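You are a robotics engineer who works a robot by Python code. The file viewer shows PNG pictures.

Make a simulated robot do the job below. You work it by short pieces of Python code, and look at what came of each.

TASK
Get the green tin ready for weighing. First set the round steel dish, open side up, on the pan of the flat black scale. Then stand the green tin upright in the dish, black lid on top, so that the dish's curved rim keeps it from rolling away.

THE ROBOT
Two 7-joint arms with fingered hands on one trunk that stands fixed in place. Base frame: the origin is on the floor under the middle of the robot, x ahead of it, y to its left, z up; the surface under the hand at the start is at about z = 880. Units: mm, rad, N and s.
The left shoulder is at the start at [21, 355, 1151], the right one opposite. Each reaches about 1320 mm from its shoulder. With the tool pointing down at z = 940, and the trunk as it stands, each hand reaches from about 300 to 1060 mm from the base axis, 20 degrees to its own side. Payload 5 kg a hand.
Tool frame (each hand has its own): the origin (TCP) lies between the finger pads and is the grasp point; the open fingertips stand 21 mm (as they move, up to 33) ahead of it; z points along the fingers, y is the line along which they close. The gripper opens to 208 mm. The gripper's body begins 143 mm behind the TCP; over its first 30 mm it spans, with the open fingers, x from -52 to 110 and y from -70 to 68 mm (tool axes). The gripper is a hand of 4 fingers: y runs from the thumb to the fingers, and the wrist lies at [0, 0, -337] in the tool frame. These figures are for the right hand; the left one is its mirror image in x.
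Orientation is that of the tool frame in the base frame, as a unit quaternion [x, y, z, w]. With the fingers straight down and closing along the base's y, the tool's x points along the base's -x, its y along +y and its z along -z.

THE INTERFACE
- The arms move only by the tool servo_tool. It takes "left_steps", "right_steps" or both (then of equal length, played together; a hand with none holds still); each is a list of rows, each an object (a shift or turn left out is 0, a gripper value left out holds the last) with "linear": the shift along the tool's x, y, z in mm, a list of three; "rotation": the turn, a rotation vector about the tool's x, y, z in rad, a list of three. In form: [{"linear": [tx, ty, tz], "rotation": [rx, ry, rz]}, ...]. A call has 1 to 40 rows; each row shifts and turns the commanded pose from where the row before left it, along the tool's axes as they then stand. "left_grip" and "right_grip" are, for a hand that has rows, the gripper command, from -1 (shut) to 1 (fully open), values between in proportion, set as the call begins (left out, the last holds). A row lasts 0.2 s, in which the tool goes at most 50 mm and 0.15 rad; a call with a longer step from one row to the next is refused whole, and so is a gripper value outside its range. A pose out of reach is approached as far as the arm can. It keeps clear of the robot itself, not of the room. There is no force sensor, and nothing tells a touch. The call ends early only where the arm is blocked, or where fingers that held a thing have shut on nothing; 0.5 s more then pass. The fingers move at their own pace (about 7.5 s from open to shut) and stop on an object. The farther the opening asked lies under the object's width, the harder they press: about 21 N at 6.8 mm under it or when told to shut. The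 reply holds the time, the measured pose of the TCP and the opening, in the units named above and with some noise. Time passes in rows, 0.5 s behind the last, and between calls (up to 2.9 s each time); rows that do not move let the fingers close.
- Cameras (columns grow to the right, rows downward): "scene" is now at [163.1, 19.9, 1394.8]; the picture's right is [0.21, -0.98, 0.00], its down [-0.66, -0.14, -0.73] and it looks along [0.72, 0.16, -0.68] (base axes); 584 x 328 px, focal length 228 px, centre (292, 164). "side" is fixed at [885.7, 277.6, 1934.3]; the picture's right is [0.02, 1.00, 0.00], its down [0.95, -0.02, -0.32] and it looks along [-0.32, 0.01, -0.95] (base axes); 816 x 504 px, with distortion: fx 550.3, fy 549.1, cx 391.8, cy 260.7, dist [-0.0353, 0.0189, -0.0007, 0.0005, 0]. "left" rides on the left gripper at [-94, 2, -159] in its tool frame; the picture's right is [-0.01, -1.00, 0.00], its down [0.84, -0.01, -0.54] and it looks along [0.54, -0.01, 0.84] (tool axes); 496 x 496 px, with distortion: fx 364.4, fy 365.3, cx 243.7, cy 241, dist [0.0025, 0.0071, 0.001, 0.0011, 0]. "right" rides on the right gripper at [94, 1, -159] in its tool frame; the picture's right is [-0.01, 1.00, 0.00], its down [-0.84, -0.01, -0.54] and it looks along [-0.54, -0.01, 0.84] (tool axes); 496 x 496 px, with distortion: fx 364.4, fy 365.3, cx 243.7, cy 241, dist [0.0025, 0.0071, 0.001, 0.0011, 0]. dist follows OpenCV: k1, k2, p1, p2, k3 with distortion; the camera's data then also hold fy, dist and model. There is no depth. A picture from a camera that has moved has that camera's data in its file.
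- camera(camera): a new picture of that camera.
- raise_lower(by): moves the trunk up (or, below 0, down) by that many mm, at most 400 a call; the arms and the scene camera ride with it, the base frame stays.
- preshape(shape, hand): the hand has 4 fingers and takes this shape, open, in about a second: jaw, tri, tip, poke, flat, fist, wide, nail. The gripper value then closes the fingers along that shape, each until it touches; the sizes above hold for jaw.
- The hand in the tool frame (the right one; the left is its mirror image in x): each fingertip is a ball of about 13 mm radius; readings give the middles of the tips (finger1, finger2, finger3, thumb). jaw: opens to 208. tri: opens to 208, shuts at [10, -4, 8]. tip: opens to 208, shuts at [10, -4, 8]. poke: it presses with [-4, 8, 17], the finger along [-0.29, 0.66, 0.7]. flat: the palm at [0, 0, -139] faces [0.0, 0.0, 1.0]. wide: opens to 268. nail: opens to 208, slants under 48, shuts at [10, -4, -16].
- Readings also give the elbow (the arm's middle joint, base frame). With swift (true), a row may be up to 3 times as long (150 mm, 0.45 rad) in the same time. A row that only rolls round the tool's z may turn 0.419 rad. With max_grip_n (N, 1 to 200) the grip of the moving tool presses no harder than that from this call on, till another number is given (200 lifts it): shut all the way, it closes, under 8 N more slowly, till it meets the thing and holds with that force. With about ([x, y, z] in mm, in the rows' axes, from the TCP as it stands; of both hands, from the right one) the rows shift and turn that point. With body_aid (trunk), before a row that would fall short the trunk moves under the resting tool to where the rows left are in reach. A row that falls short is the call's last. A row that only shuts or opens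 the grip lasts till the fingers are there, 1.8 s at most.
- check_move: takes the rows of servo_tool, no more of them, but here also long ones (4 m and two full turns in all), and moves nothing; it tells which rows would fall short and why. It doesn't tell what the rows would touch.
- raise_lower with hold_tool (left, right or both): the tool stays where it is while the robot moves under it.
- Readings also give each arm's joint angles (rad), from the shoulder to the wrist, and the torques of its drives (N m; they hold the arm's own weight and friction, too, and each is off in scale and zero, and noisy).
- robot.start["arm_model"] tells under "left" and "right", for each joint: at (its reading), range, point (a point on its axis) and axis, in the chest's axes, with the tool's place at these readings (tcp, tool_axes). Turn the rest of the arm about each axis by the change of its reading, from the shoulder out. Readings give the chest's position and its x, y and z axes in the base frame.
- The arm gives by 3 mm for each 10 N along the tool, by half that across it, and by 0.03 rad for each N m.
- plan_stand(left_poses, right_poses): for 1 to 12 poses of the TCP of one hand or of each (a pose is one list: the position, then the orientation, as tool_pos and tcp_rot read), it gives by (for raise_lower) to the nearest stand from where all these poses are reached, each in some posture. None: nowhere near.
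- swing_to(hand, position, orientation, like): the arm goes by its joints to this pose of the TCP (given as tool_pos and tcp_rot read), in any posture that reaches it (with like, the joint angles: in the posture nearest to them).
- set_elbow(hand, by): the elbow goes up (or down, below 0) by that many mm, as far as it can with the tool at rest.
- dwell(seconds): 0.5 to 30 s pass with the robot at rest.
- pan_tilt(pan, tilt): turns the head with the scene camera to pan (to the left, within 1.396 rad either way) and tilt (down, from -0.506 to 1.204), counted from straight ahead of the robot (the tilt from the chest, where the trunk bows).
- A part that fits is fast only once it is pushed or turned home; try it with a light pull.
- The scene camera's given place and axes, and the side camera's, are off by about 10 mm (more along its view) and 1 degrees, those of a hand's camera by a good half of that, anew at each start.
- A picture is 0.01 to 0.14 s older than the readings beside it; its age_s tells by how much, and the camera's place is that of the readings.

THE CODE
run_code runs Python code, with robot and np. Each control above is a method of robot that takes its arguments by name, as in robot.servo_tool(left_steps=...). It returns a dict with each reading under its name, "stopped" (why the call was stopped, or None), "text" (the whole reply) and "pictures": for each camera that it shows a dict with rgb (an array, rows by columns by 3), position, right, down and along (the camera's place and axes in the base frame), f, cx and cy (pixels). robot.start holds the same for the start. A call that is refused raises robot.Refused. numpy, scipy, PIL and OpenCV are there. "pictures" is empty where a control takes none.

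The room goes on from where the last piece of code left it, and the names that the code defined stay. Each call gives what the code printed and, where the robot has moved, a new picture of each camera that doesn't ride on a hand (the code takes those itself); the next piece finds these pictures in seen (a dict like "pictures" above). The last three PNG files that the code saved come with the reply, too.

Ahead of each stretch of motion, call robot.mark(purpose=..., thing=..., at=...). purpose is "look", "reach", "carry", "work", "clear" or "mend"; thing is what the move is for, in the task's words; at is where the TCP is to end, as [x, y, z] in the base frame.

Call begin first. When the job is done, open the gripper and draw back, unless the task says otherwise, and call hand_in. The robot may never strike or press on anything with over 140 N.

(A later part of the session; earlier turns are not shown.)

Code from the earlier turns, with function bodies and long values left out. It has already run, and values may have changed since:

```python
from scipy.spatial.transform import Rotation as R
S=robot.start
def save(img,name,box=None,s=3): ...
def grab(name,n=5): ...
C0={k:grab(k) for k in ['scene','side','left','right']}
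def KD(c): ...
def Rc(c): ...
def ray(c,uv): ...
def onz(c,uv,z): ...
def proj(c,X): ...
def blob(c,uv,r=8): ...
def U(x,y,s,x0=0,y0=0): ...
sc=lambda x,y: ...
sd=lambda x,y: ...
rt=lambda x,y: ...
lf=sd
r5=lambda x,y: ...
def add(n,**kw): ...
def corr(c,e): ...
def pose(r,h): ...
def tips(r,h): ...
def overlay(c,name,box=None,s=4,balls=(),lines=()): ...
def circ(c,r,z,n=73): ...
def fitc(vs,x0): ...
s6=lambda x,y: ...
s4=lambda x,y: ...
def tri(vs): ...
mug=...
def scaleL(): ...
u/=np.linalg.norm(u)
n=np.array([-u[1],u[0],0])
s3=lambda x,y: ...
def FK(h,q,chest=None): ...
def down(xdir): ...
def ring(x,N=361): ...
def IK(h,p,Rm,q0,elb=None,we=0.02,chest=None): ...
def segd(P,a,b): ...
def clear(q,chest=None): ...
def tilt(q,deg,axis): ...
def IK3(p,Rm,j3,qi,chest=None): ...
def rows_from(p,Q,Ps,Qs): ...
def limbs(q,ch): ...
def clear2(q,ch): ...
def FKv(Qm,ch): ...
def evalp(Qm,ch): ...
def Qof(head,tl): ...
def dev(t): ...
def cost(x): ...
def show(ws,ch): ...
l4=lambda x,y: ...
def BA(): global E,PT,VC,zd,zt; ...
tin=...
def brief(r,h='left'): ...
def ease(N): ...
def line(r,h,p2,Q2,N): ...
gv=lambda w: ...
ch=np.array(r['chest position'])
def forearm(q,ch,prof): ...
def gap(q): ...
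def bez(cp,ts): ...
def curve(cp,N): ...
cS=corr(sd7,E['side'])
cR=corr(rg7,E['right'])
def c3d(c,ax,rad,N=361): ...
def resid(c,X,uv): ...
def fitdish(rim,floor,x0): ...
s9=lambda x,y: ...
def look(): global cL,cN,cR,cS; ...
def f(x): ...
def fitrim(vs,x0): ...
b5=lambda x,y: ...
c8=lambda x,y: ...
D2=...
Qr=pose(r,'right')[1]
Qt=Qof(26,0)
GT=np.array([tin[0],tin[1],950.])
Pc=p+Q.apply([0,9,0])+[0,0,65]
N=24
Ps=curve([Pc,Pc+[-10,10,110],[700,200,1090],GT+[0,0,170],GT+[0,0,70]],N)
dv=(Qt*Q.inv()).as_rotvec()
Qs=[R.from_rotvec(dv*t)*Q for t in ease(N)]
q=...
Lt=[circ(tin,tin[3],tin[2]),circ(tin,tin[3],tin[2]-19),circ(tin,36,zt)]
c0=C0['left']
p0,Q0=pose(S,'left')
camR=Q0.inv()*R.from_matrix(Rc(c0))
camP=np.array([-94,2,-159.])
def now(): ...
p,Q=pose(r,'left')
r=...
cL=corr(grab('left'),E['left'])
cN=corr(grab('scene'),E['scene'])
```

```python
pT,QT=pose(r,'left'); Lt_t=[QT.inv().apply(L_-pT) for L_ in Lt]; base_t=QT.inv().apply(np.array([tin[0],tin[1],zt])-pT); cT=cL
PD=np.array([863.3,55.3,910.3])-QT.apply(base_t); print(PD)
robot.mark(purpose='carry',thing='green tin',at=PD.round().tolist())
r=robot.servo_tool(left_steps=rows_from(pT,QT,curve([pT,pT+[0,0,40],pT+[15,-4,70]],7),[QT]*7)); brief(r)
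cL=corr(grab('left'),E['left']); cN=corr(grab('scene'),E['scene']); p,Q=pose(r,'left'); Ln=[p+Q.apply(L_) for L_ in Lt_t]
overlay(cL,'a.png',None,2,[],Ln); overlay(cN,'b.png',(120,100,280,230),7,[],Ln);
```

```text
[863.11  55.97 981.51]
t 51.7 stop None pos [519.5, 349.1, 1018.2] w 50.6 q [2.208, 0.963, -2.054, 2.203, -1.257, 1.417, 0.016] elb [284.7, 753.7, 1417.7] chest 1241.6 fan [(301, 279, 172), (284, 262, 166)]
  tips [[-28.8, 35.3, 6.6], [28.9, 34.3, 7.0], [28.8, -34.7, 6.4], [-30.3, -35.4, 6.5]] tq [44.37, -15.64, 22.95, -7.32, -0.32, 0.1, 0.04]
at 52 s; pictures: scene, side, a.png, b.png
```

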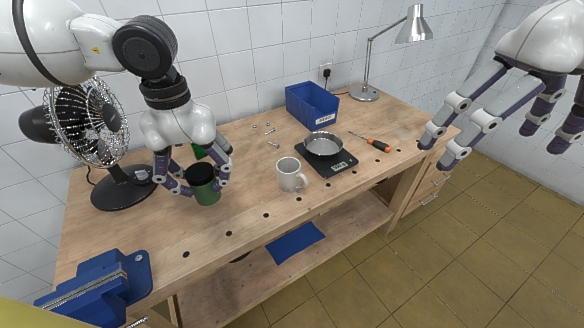

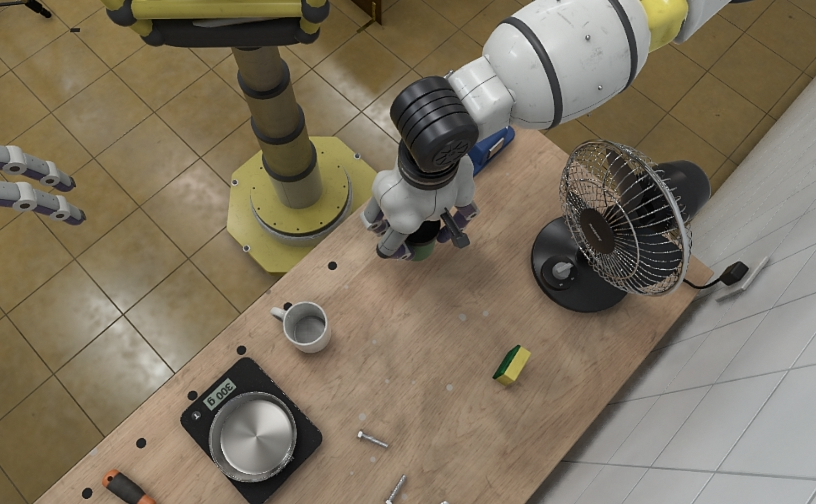

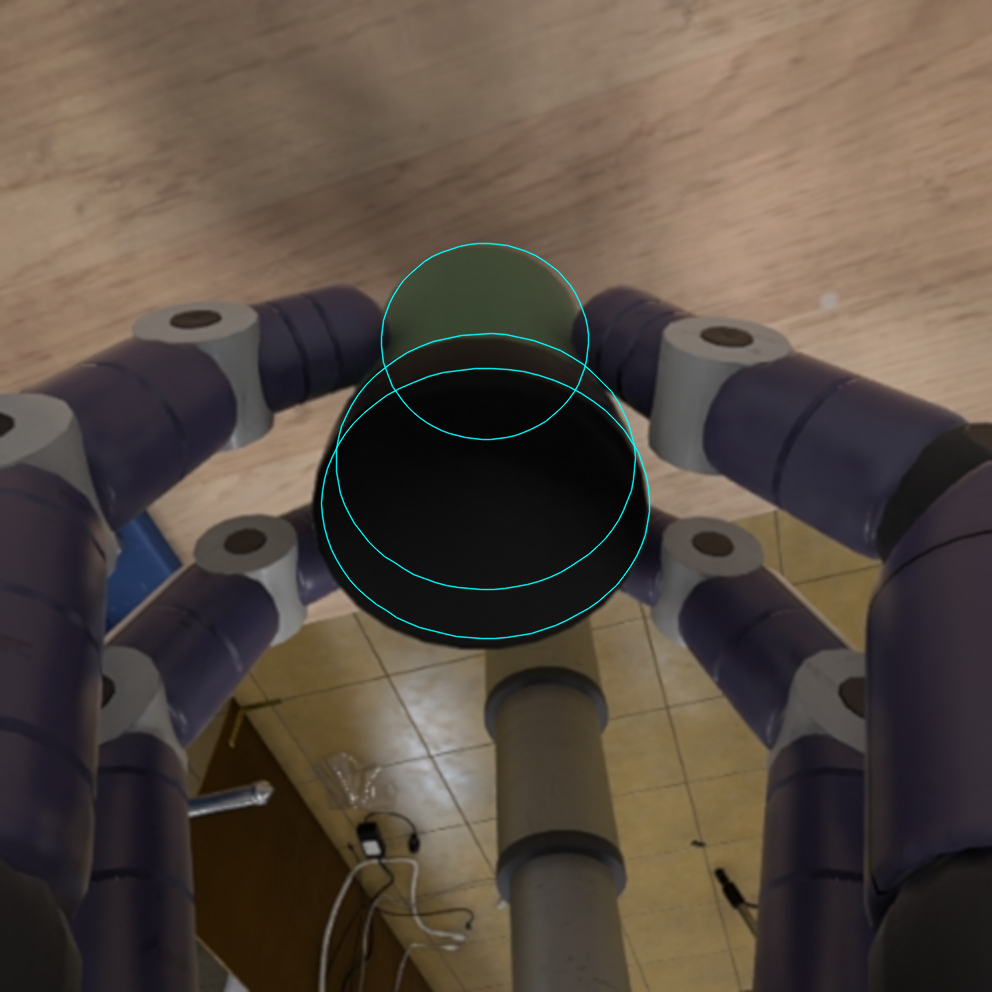

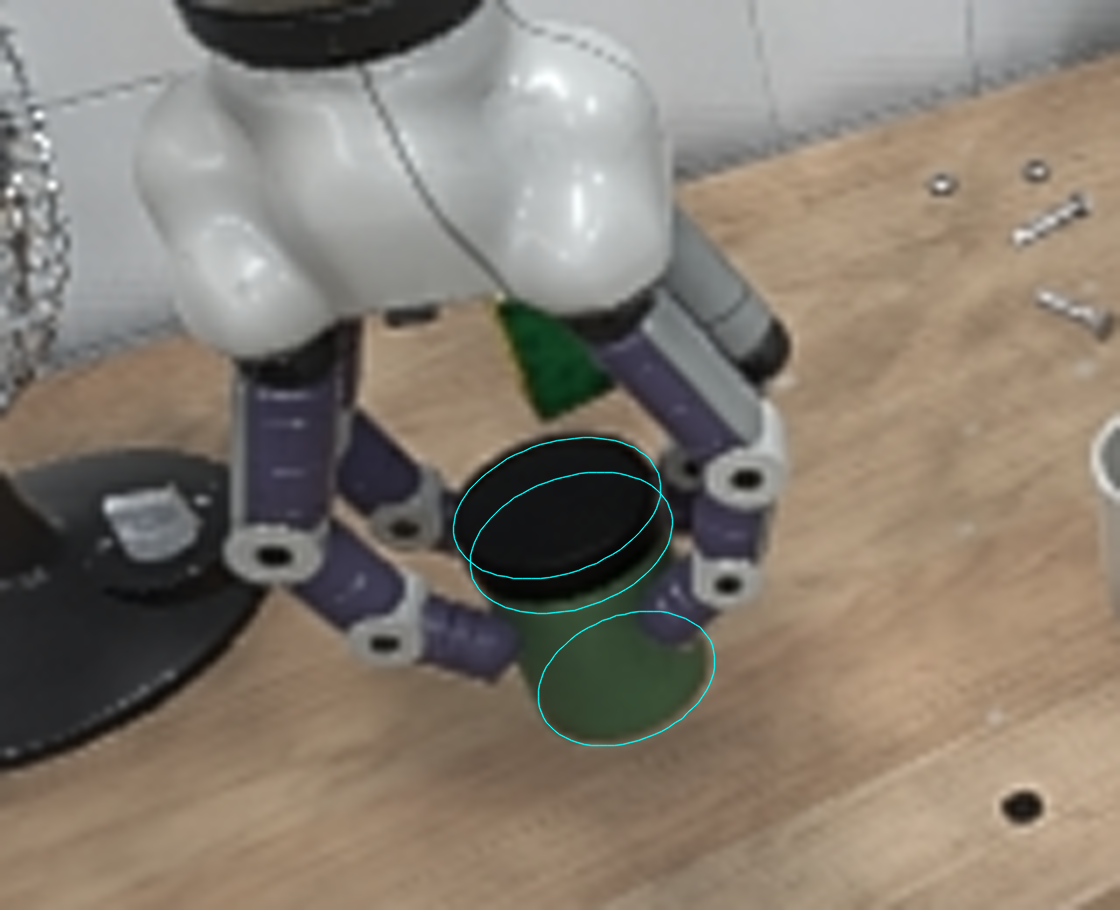

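```python
N=26; Ps=curve([p,p+[60,-10,70],[780,300,1085],PD+[0,0,130],PD+[0,0,90],PD+[0,0,10]],N)
print(np.c_[Ps.round(),np.linalg.norm(Ps[:,:2]-mug[:2],axis=1).round(),np.linalg.norm(Ps[:,:2]-PD[:2],axis=1).round()][::2])
rows=rows_from(p,Q,Ps,[QT]*N); ck=robot.check_move(left_steps=rows)['text']; print(ck)
assert 'every row' in ck
r=robot.servo_tool(left_steps=rows); brief(r); print(np.degrees((pose(r,'left')[1]*QT.inv()).as_rotvec()))
look()
```

```text
[[ 521.  349. 1020.  252.  450.]
 [ 534.  346. 1031.  242.  439.]
 [ 562.  340. 1047.  222.  414.]
 [ 601.  325. 1061.  191.  376.]
 [ 647.  302. 1072.  156.  328.]
 [ 695.  269. 1080.  122.  272.]
 [ 742.  229. 1085.  105.  211.]
 [ 784.  184. 1087.  115.  150.]
 [ 819.  137. 1083.  145.   92.]
 [ 846.   93. 1071.  180.   41.]
 [ 860.   63. 1043.  205.    8.]
 [ 863.   56. 1011.  210.    0.]
 [ 863.   56.  994.  210.    0.]]
every row is in reach
left fingertips at the last pose, as now bent (base frame): [[873.0, 100.0, 987.0], [821.0, 74.0, 987.0], [851.0, 12.0, 987.0], [905.0, 37.0, 987.0]]
t 57.4 stop None pos [862.2, 56.4, 992.9] w 50.6 q [1.862, 0.098, -1.962, 0.991, -1.133, 1.443, -0.304] elb [513.4, 370.8, 1373.3] chest 1241.3 fan [(246, 270, 261), (222, 244, 235)]
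  tips [[-28.8, 35.3, 6.6], [28.9, 34.3, 7.0], [28.8, -34.7, 6.4], [-29.1, -36.5, 6.5]] tq [75.77, 3.2, 21.72, -10.47, -0.38, -0.02, 0.26]
[ 0.14 -0.09  0.  ]
at 57 s; pictures: scene, side, a.png, b.png, c.png
```

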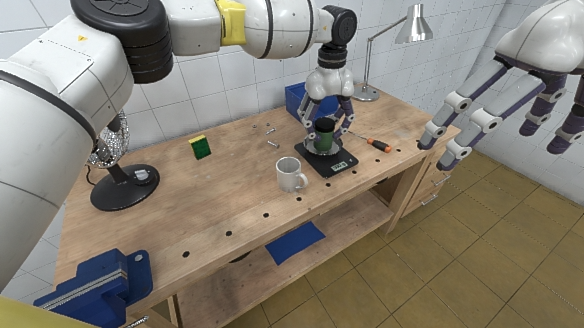

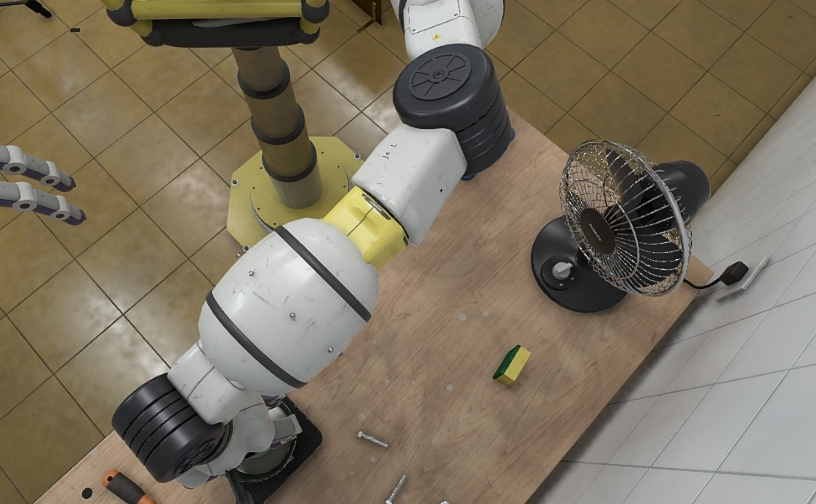

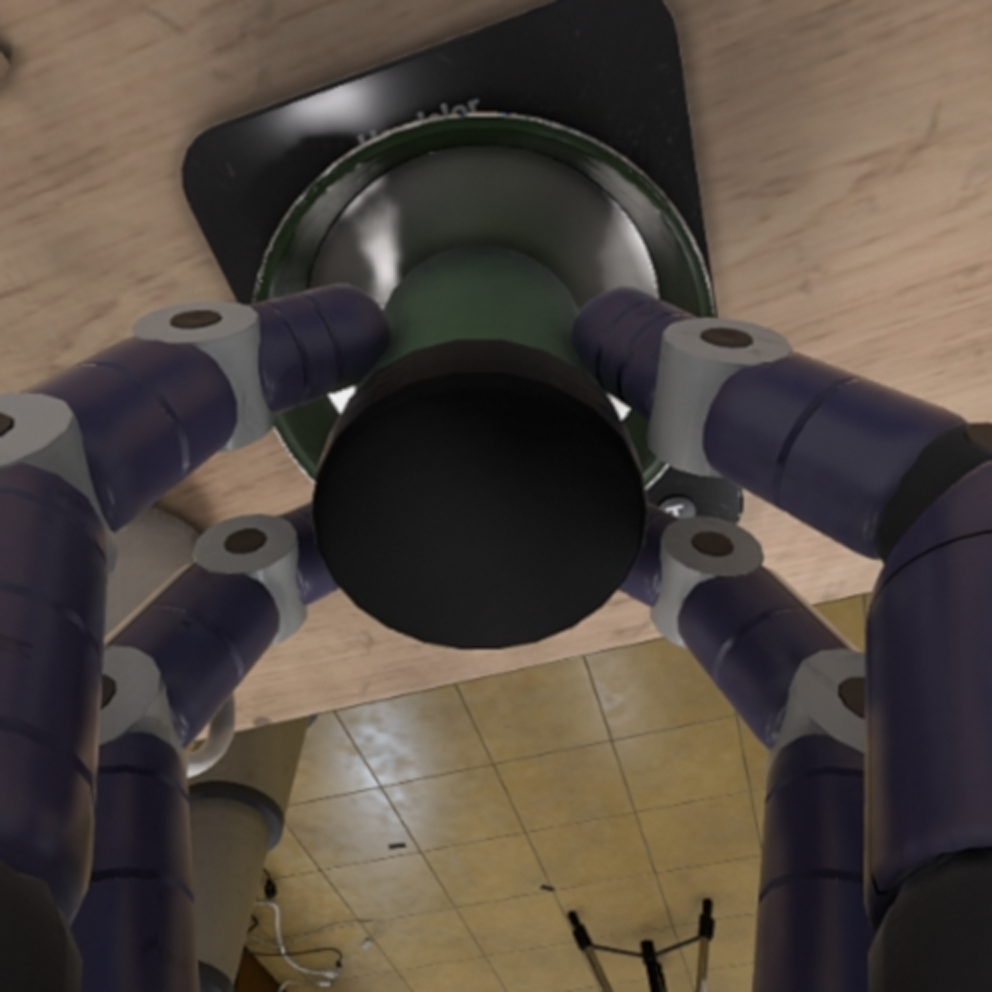

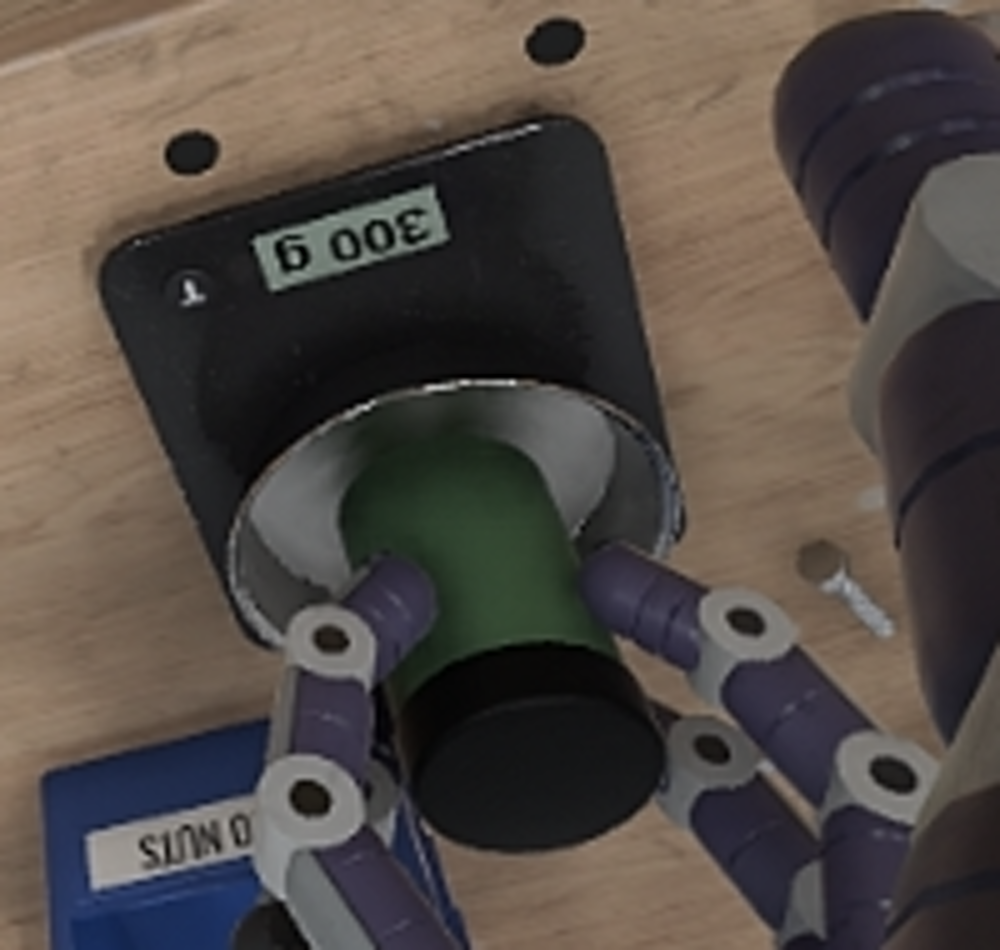

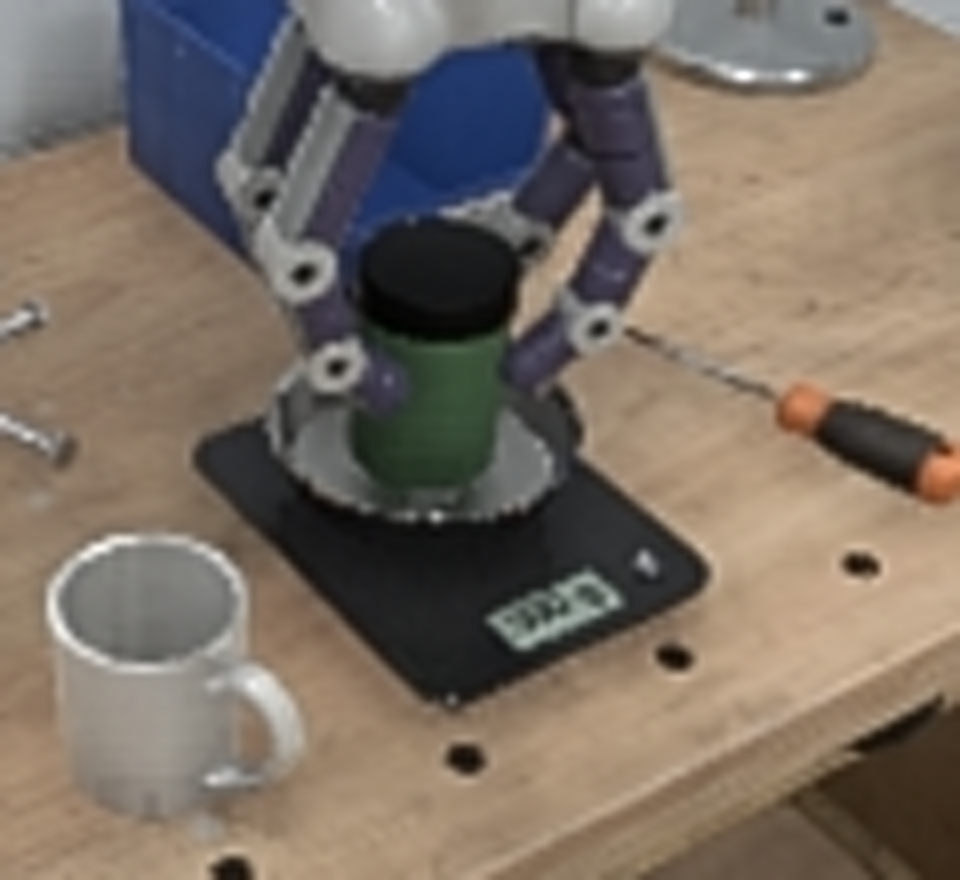

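```python
r=robot.servo_tool(left_steps=line(r,'left',PD-[0,0,1.5],QT,5)); brief(r)
cR=corr(grab('right',3),E['right']); overlay(cR,'b.png',(270,240,470,430),5);
```

```text
t 58.9 stop None pos [861.7, 56.3, 981.0] w 50.6 q [1.848, 0.099, -1.963, 0.997, -1.14, 1.431, -0.3] elb [514.3, 373.3, 1370.5] chest 1241.3 fan [(242, 266, 257), (217, 240, 230)]
  tips [[-28.8, 35.3, 6.6], [28.9, 34.3, 7.0], [28.8, -34.7, 6.4], [-29.1, -36.5, 6.5]] tq [73.94, 2.29, 20.55, -9.79, -0.31, 0.2, 0.17]
at 59 s; pictures: scene, side, b.png
```

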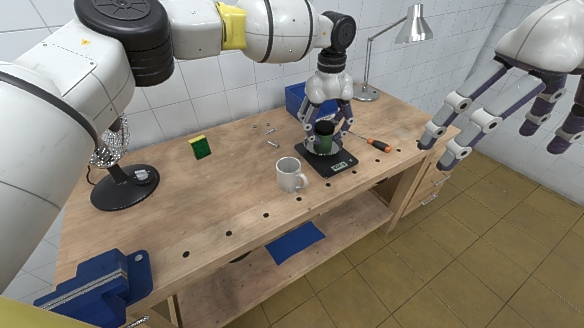

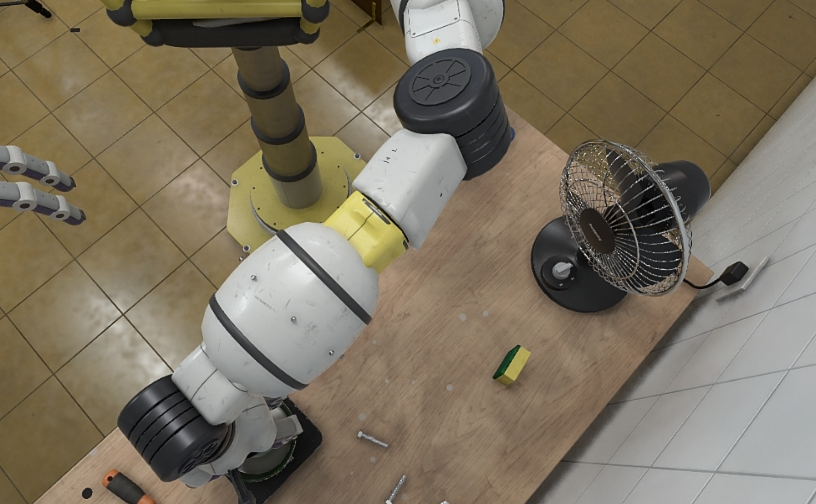

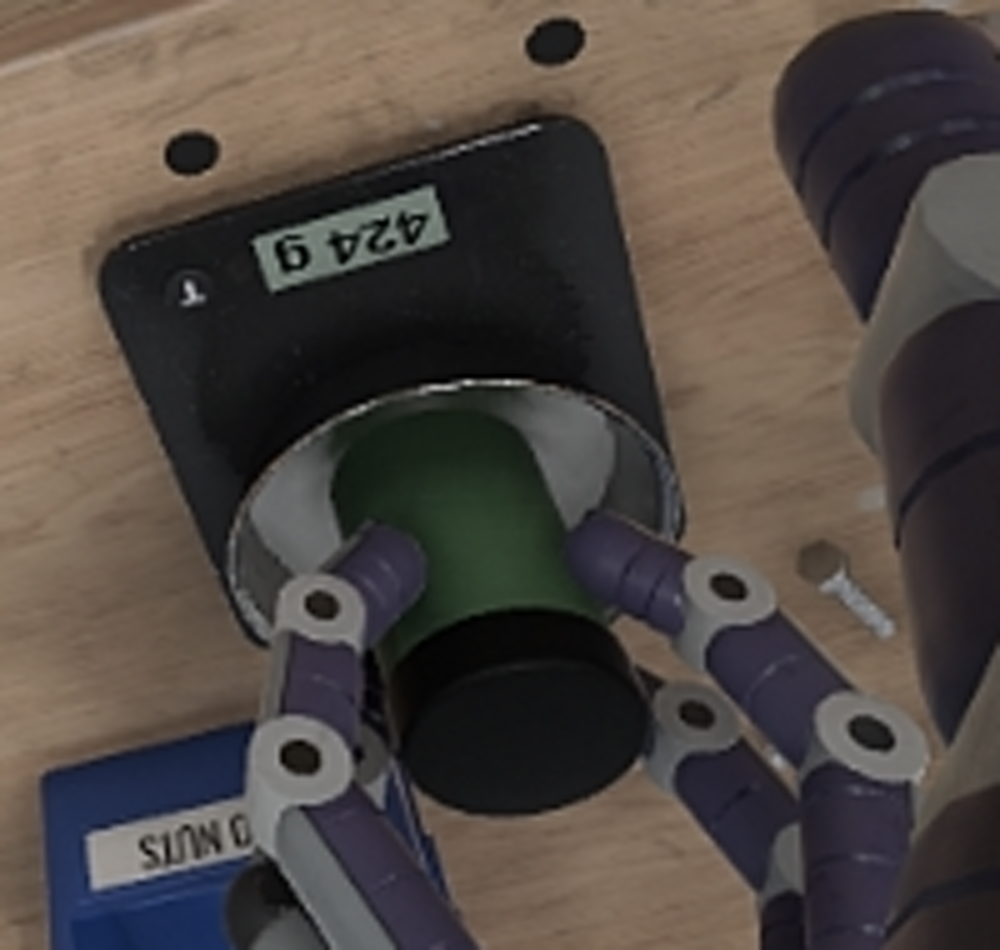

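```python
PE=np.array([730,160,1160.])
robot.mark(purpose='clear',thing='green tin',at=PE.tolist())
r=robot.servo_tool(left_steps=[{}],left_grip=gv(130)); brief(r)
assert r['left_grip_width']>82
p,Q=pose(r,'left'); N=15
r=robot.servo_tool(left_steps=rows_from(p,Q,curve([p,p+[0,0,80],p+[0,0,130],p+[0,0,170],PE],N),[Q]*N)); brief(r)
look()
overlay(cS,'a.png',None,2); overlay(cN,'c.png',(20,40,440,260),4);
```

```text
t 60.3 stop None pos [861.7, 56.4, 981.0] w 129.2 q [1.85, 0.099, -1.963, 0.998, -1.14, 1.429, -0.3] elb [512.9, 370.0, 1367.4] chest 1241.3 fan [(243, 266, 257), (218, 240, 231)]
  tips [[-28.6, 76.4, 8.8], [28.7, 76.2, 8.5], [28.3, -77.5, 9.0], [-29.1, -77.8, 7.1]] tq [72.94, 2.89, 20.27, -9.93, -0.3, 0.18, 0.23]
t 63.6 stop None pos [732.4, 159.3, 1158.7] w 129.2 q [2.131, 0.414, -1.902, 1.463, -1.056, 1.545, -0.155] elb [434.3, 526.2, 1486.5] chest 1241.4 fan [(254, 258, 261), (253, 251, 255)]
  tips [[-28.6, 76.4, 8.8], [28.7, 76.2, 8.5], [28.3, -77.5, 9.0], [-29.1, -77.8, 7.1]] tq [61.45, -2.46, 23.92, -11.45, -0.24, 0.13, 0.15]
at 64 s; pictures: scene, side, b.png, a.png, c.png
```

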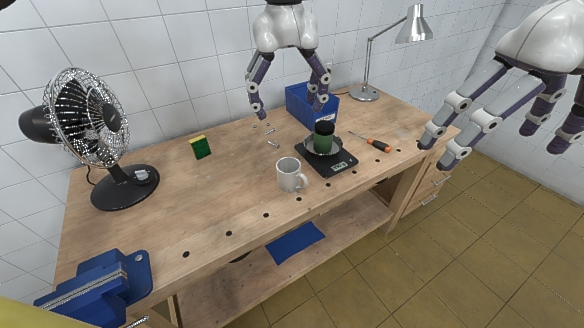

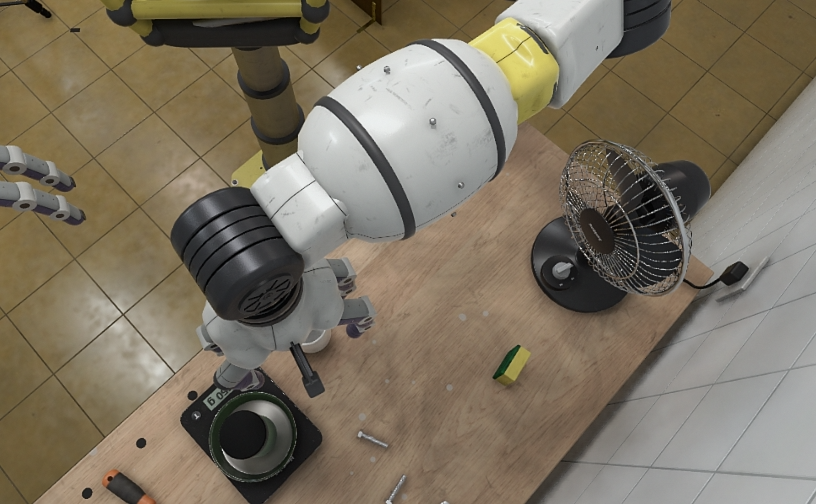

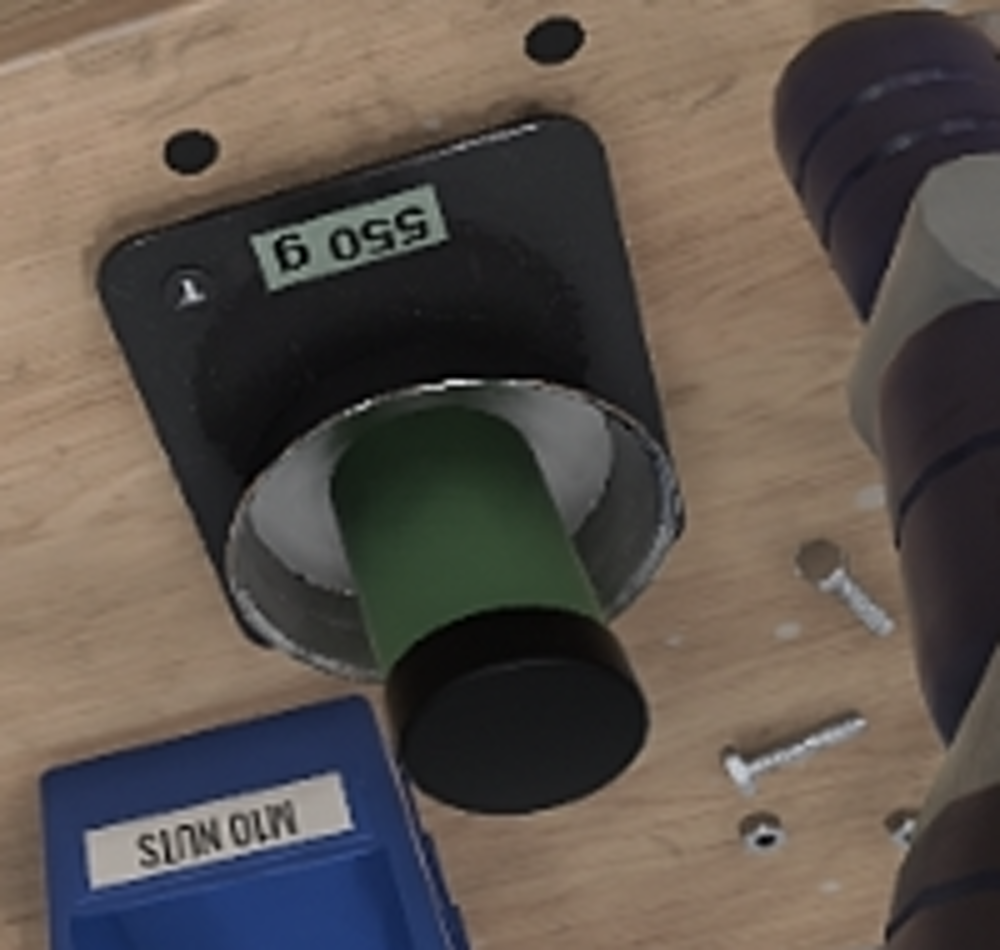

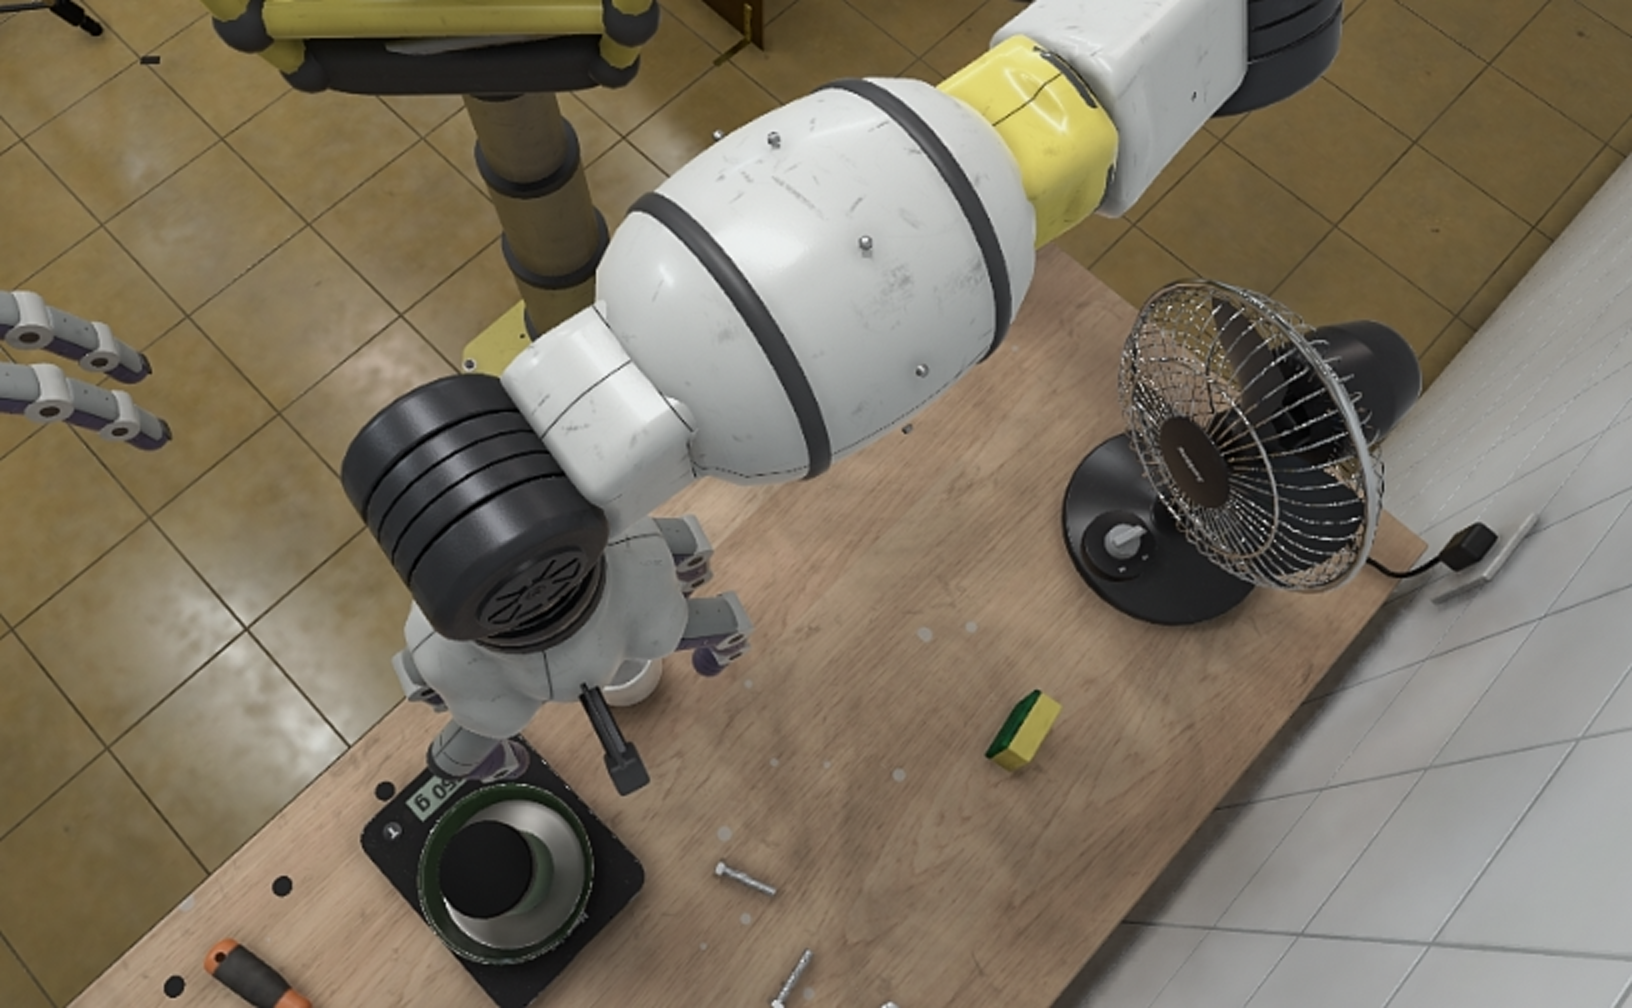

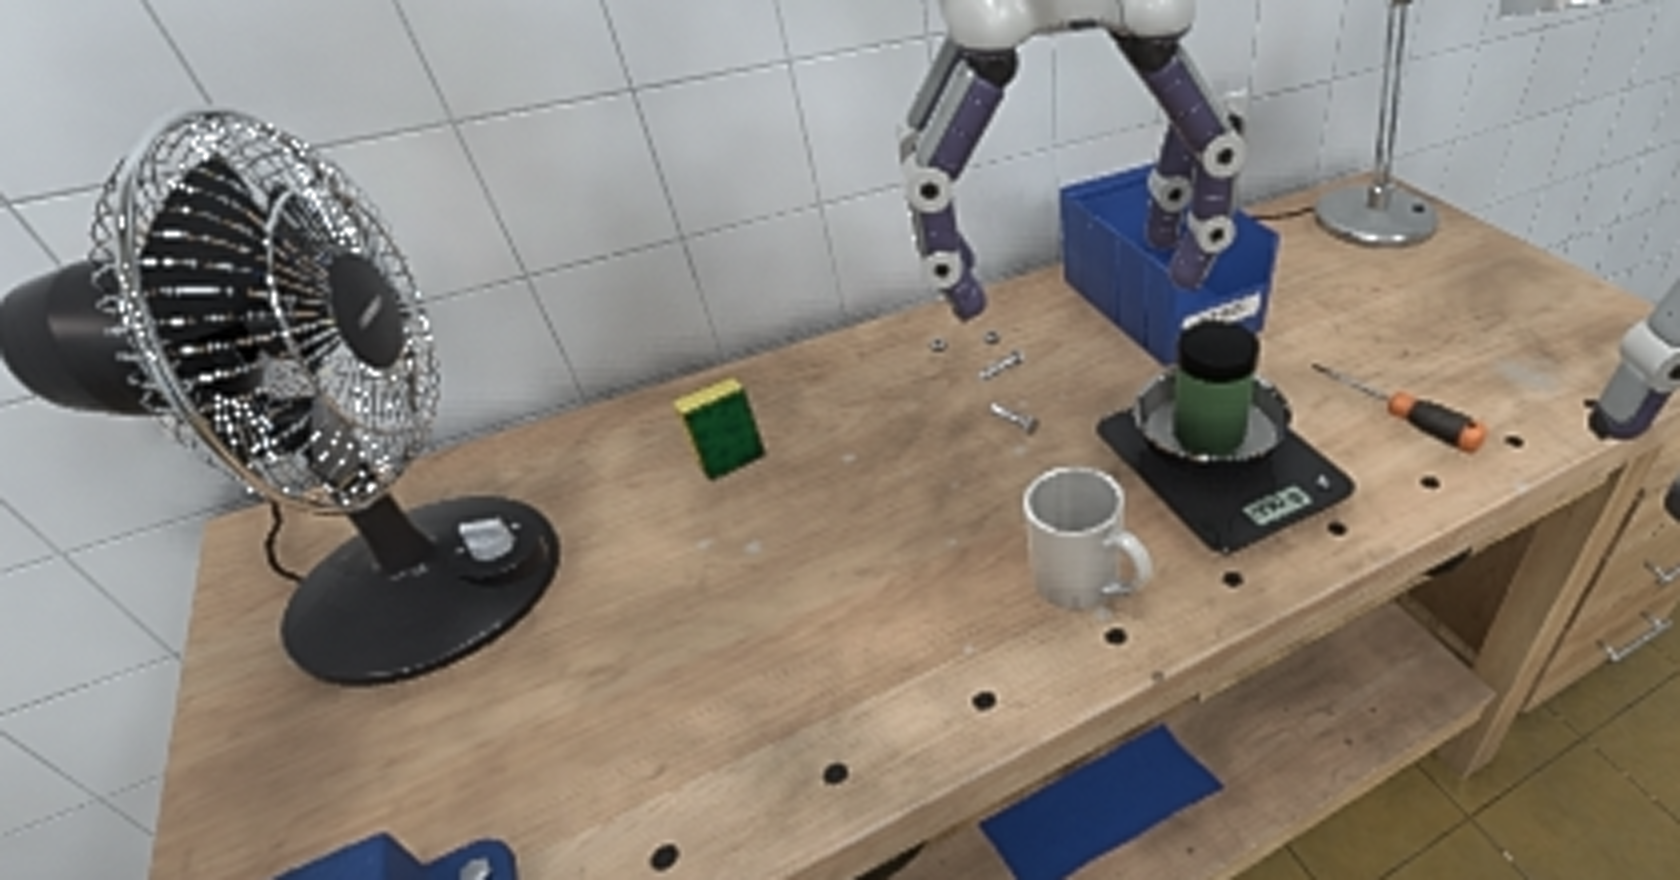

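Request:
hand_in()

```text
Handed in.
```

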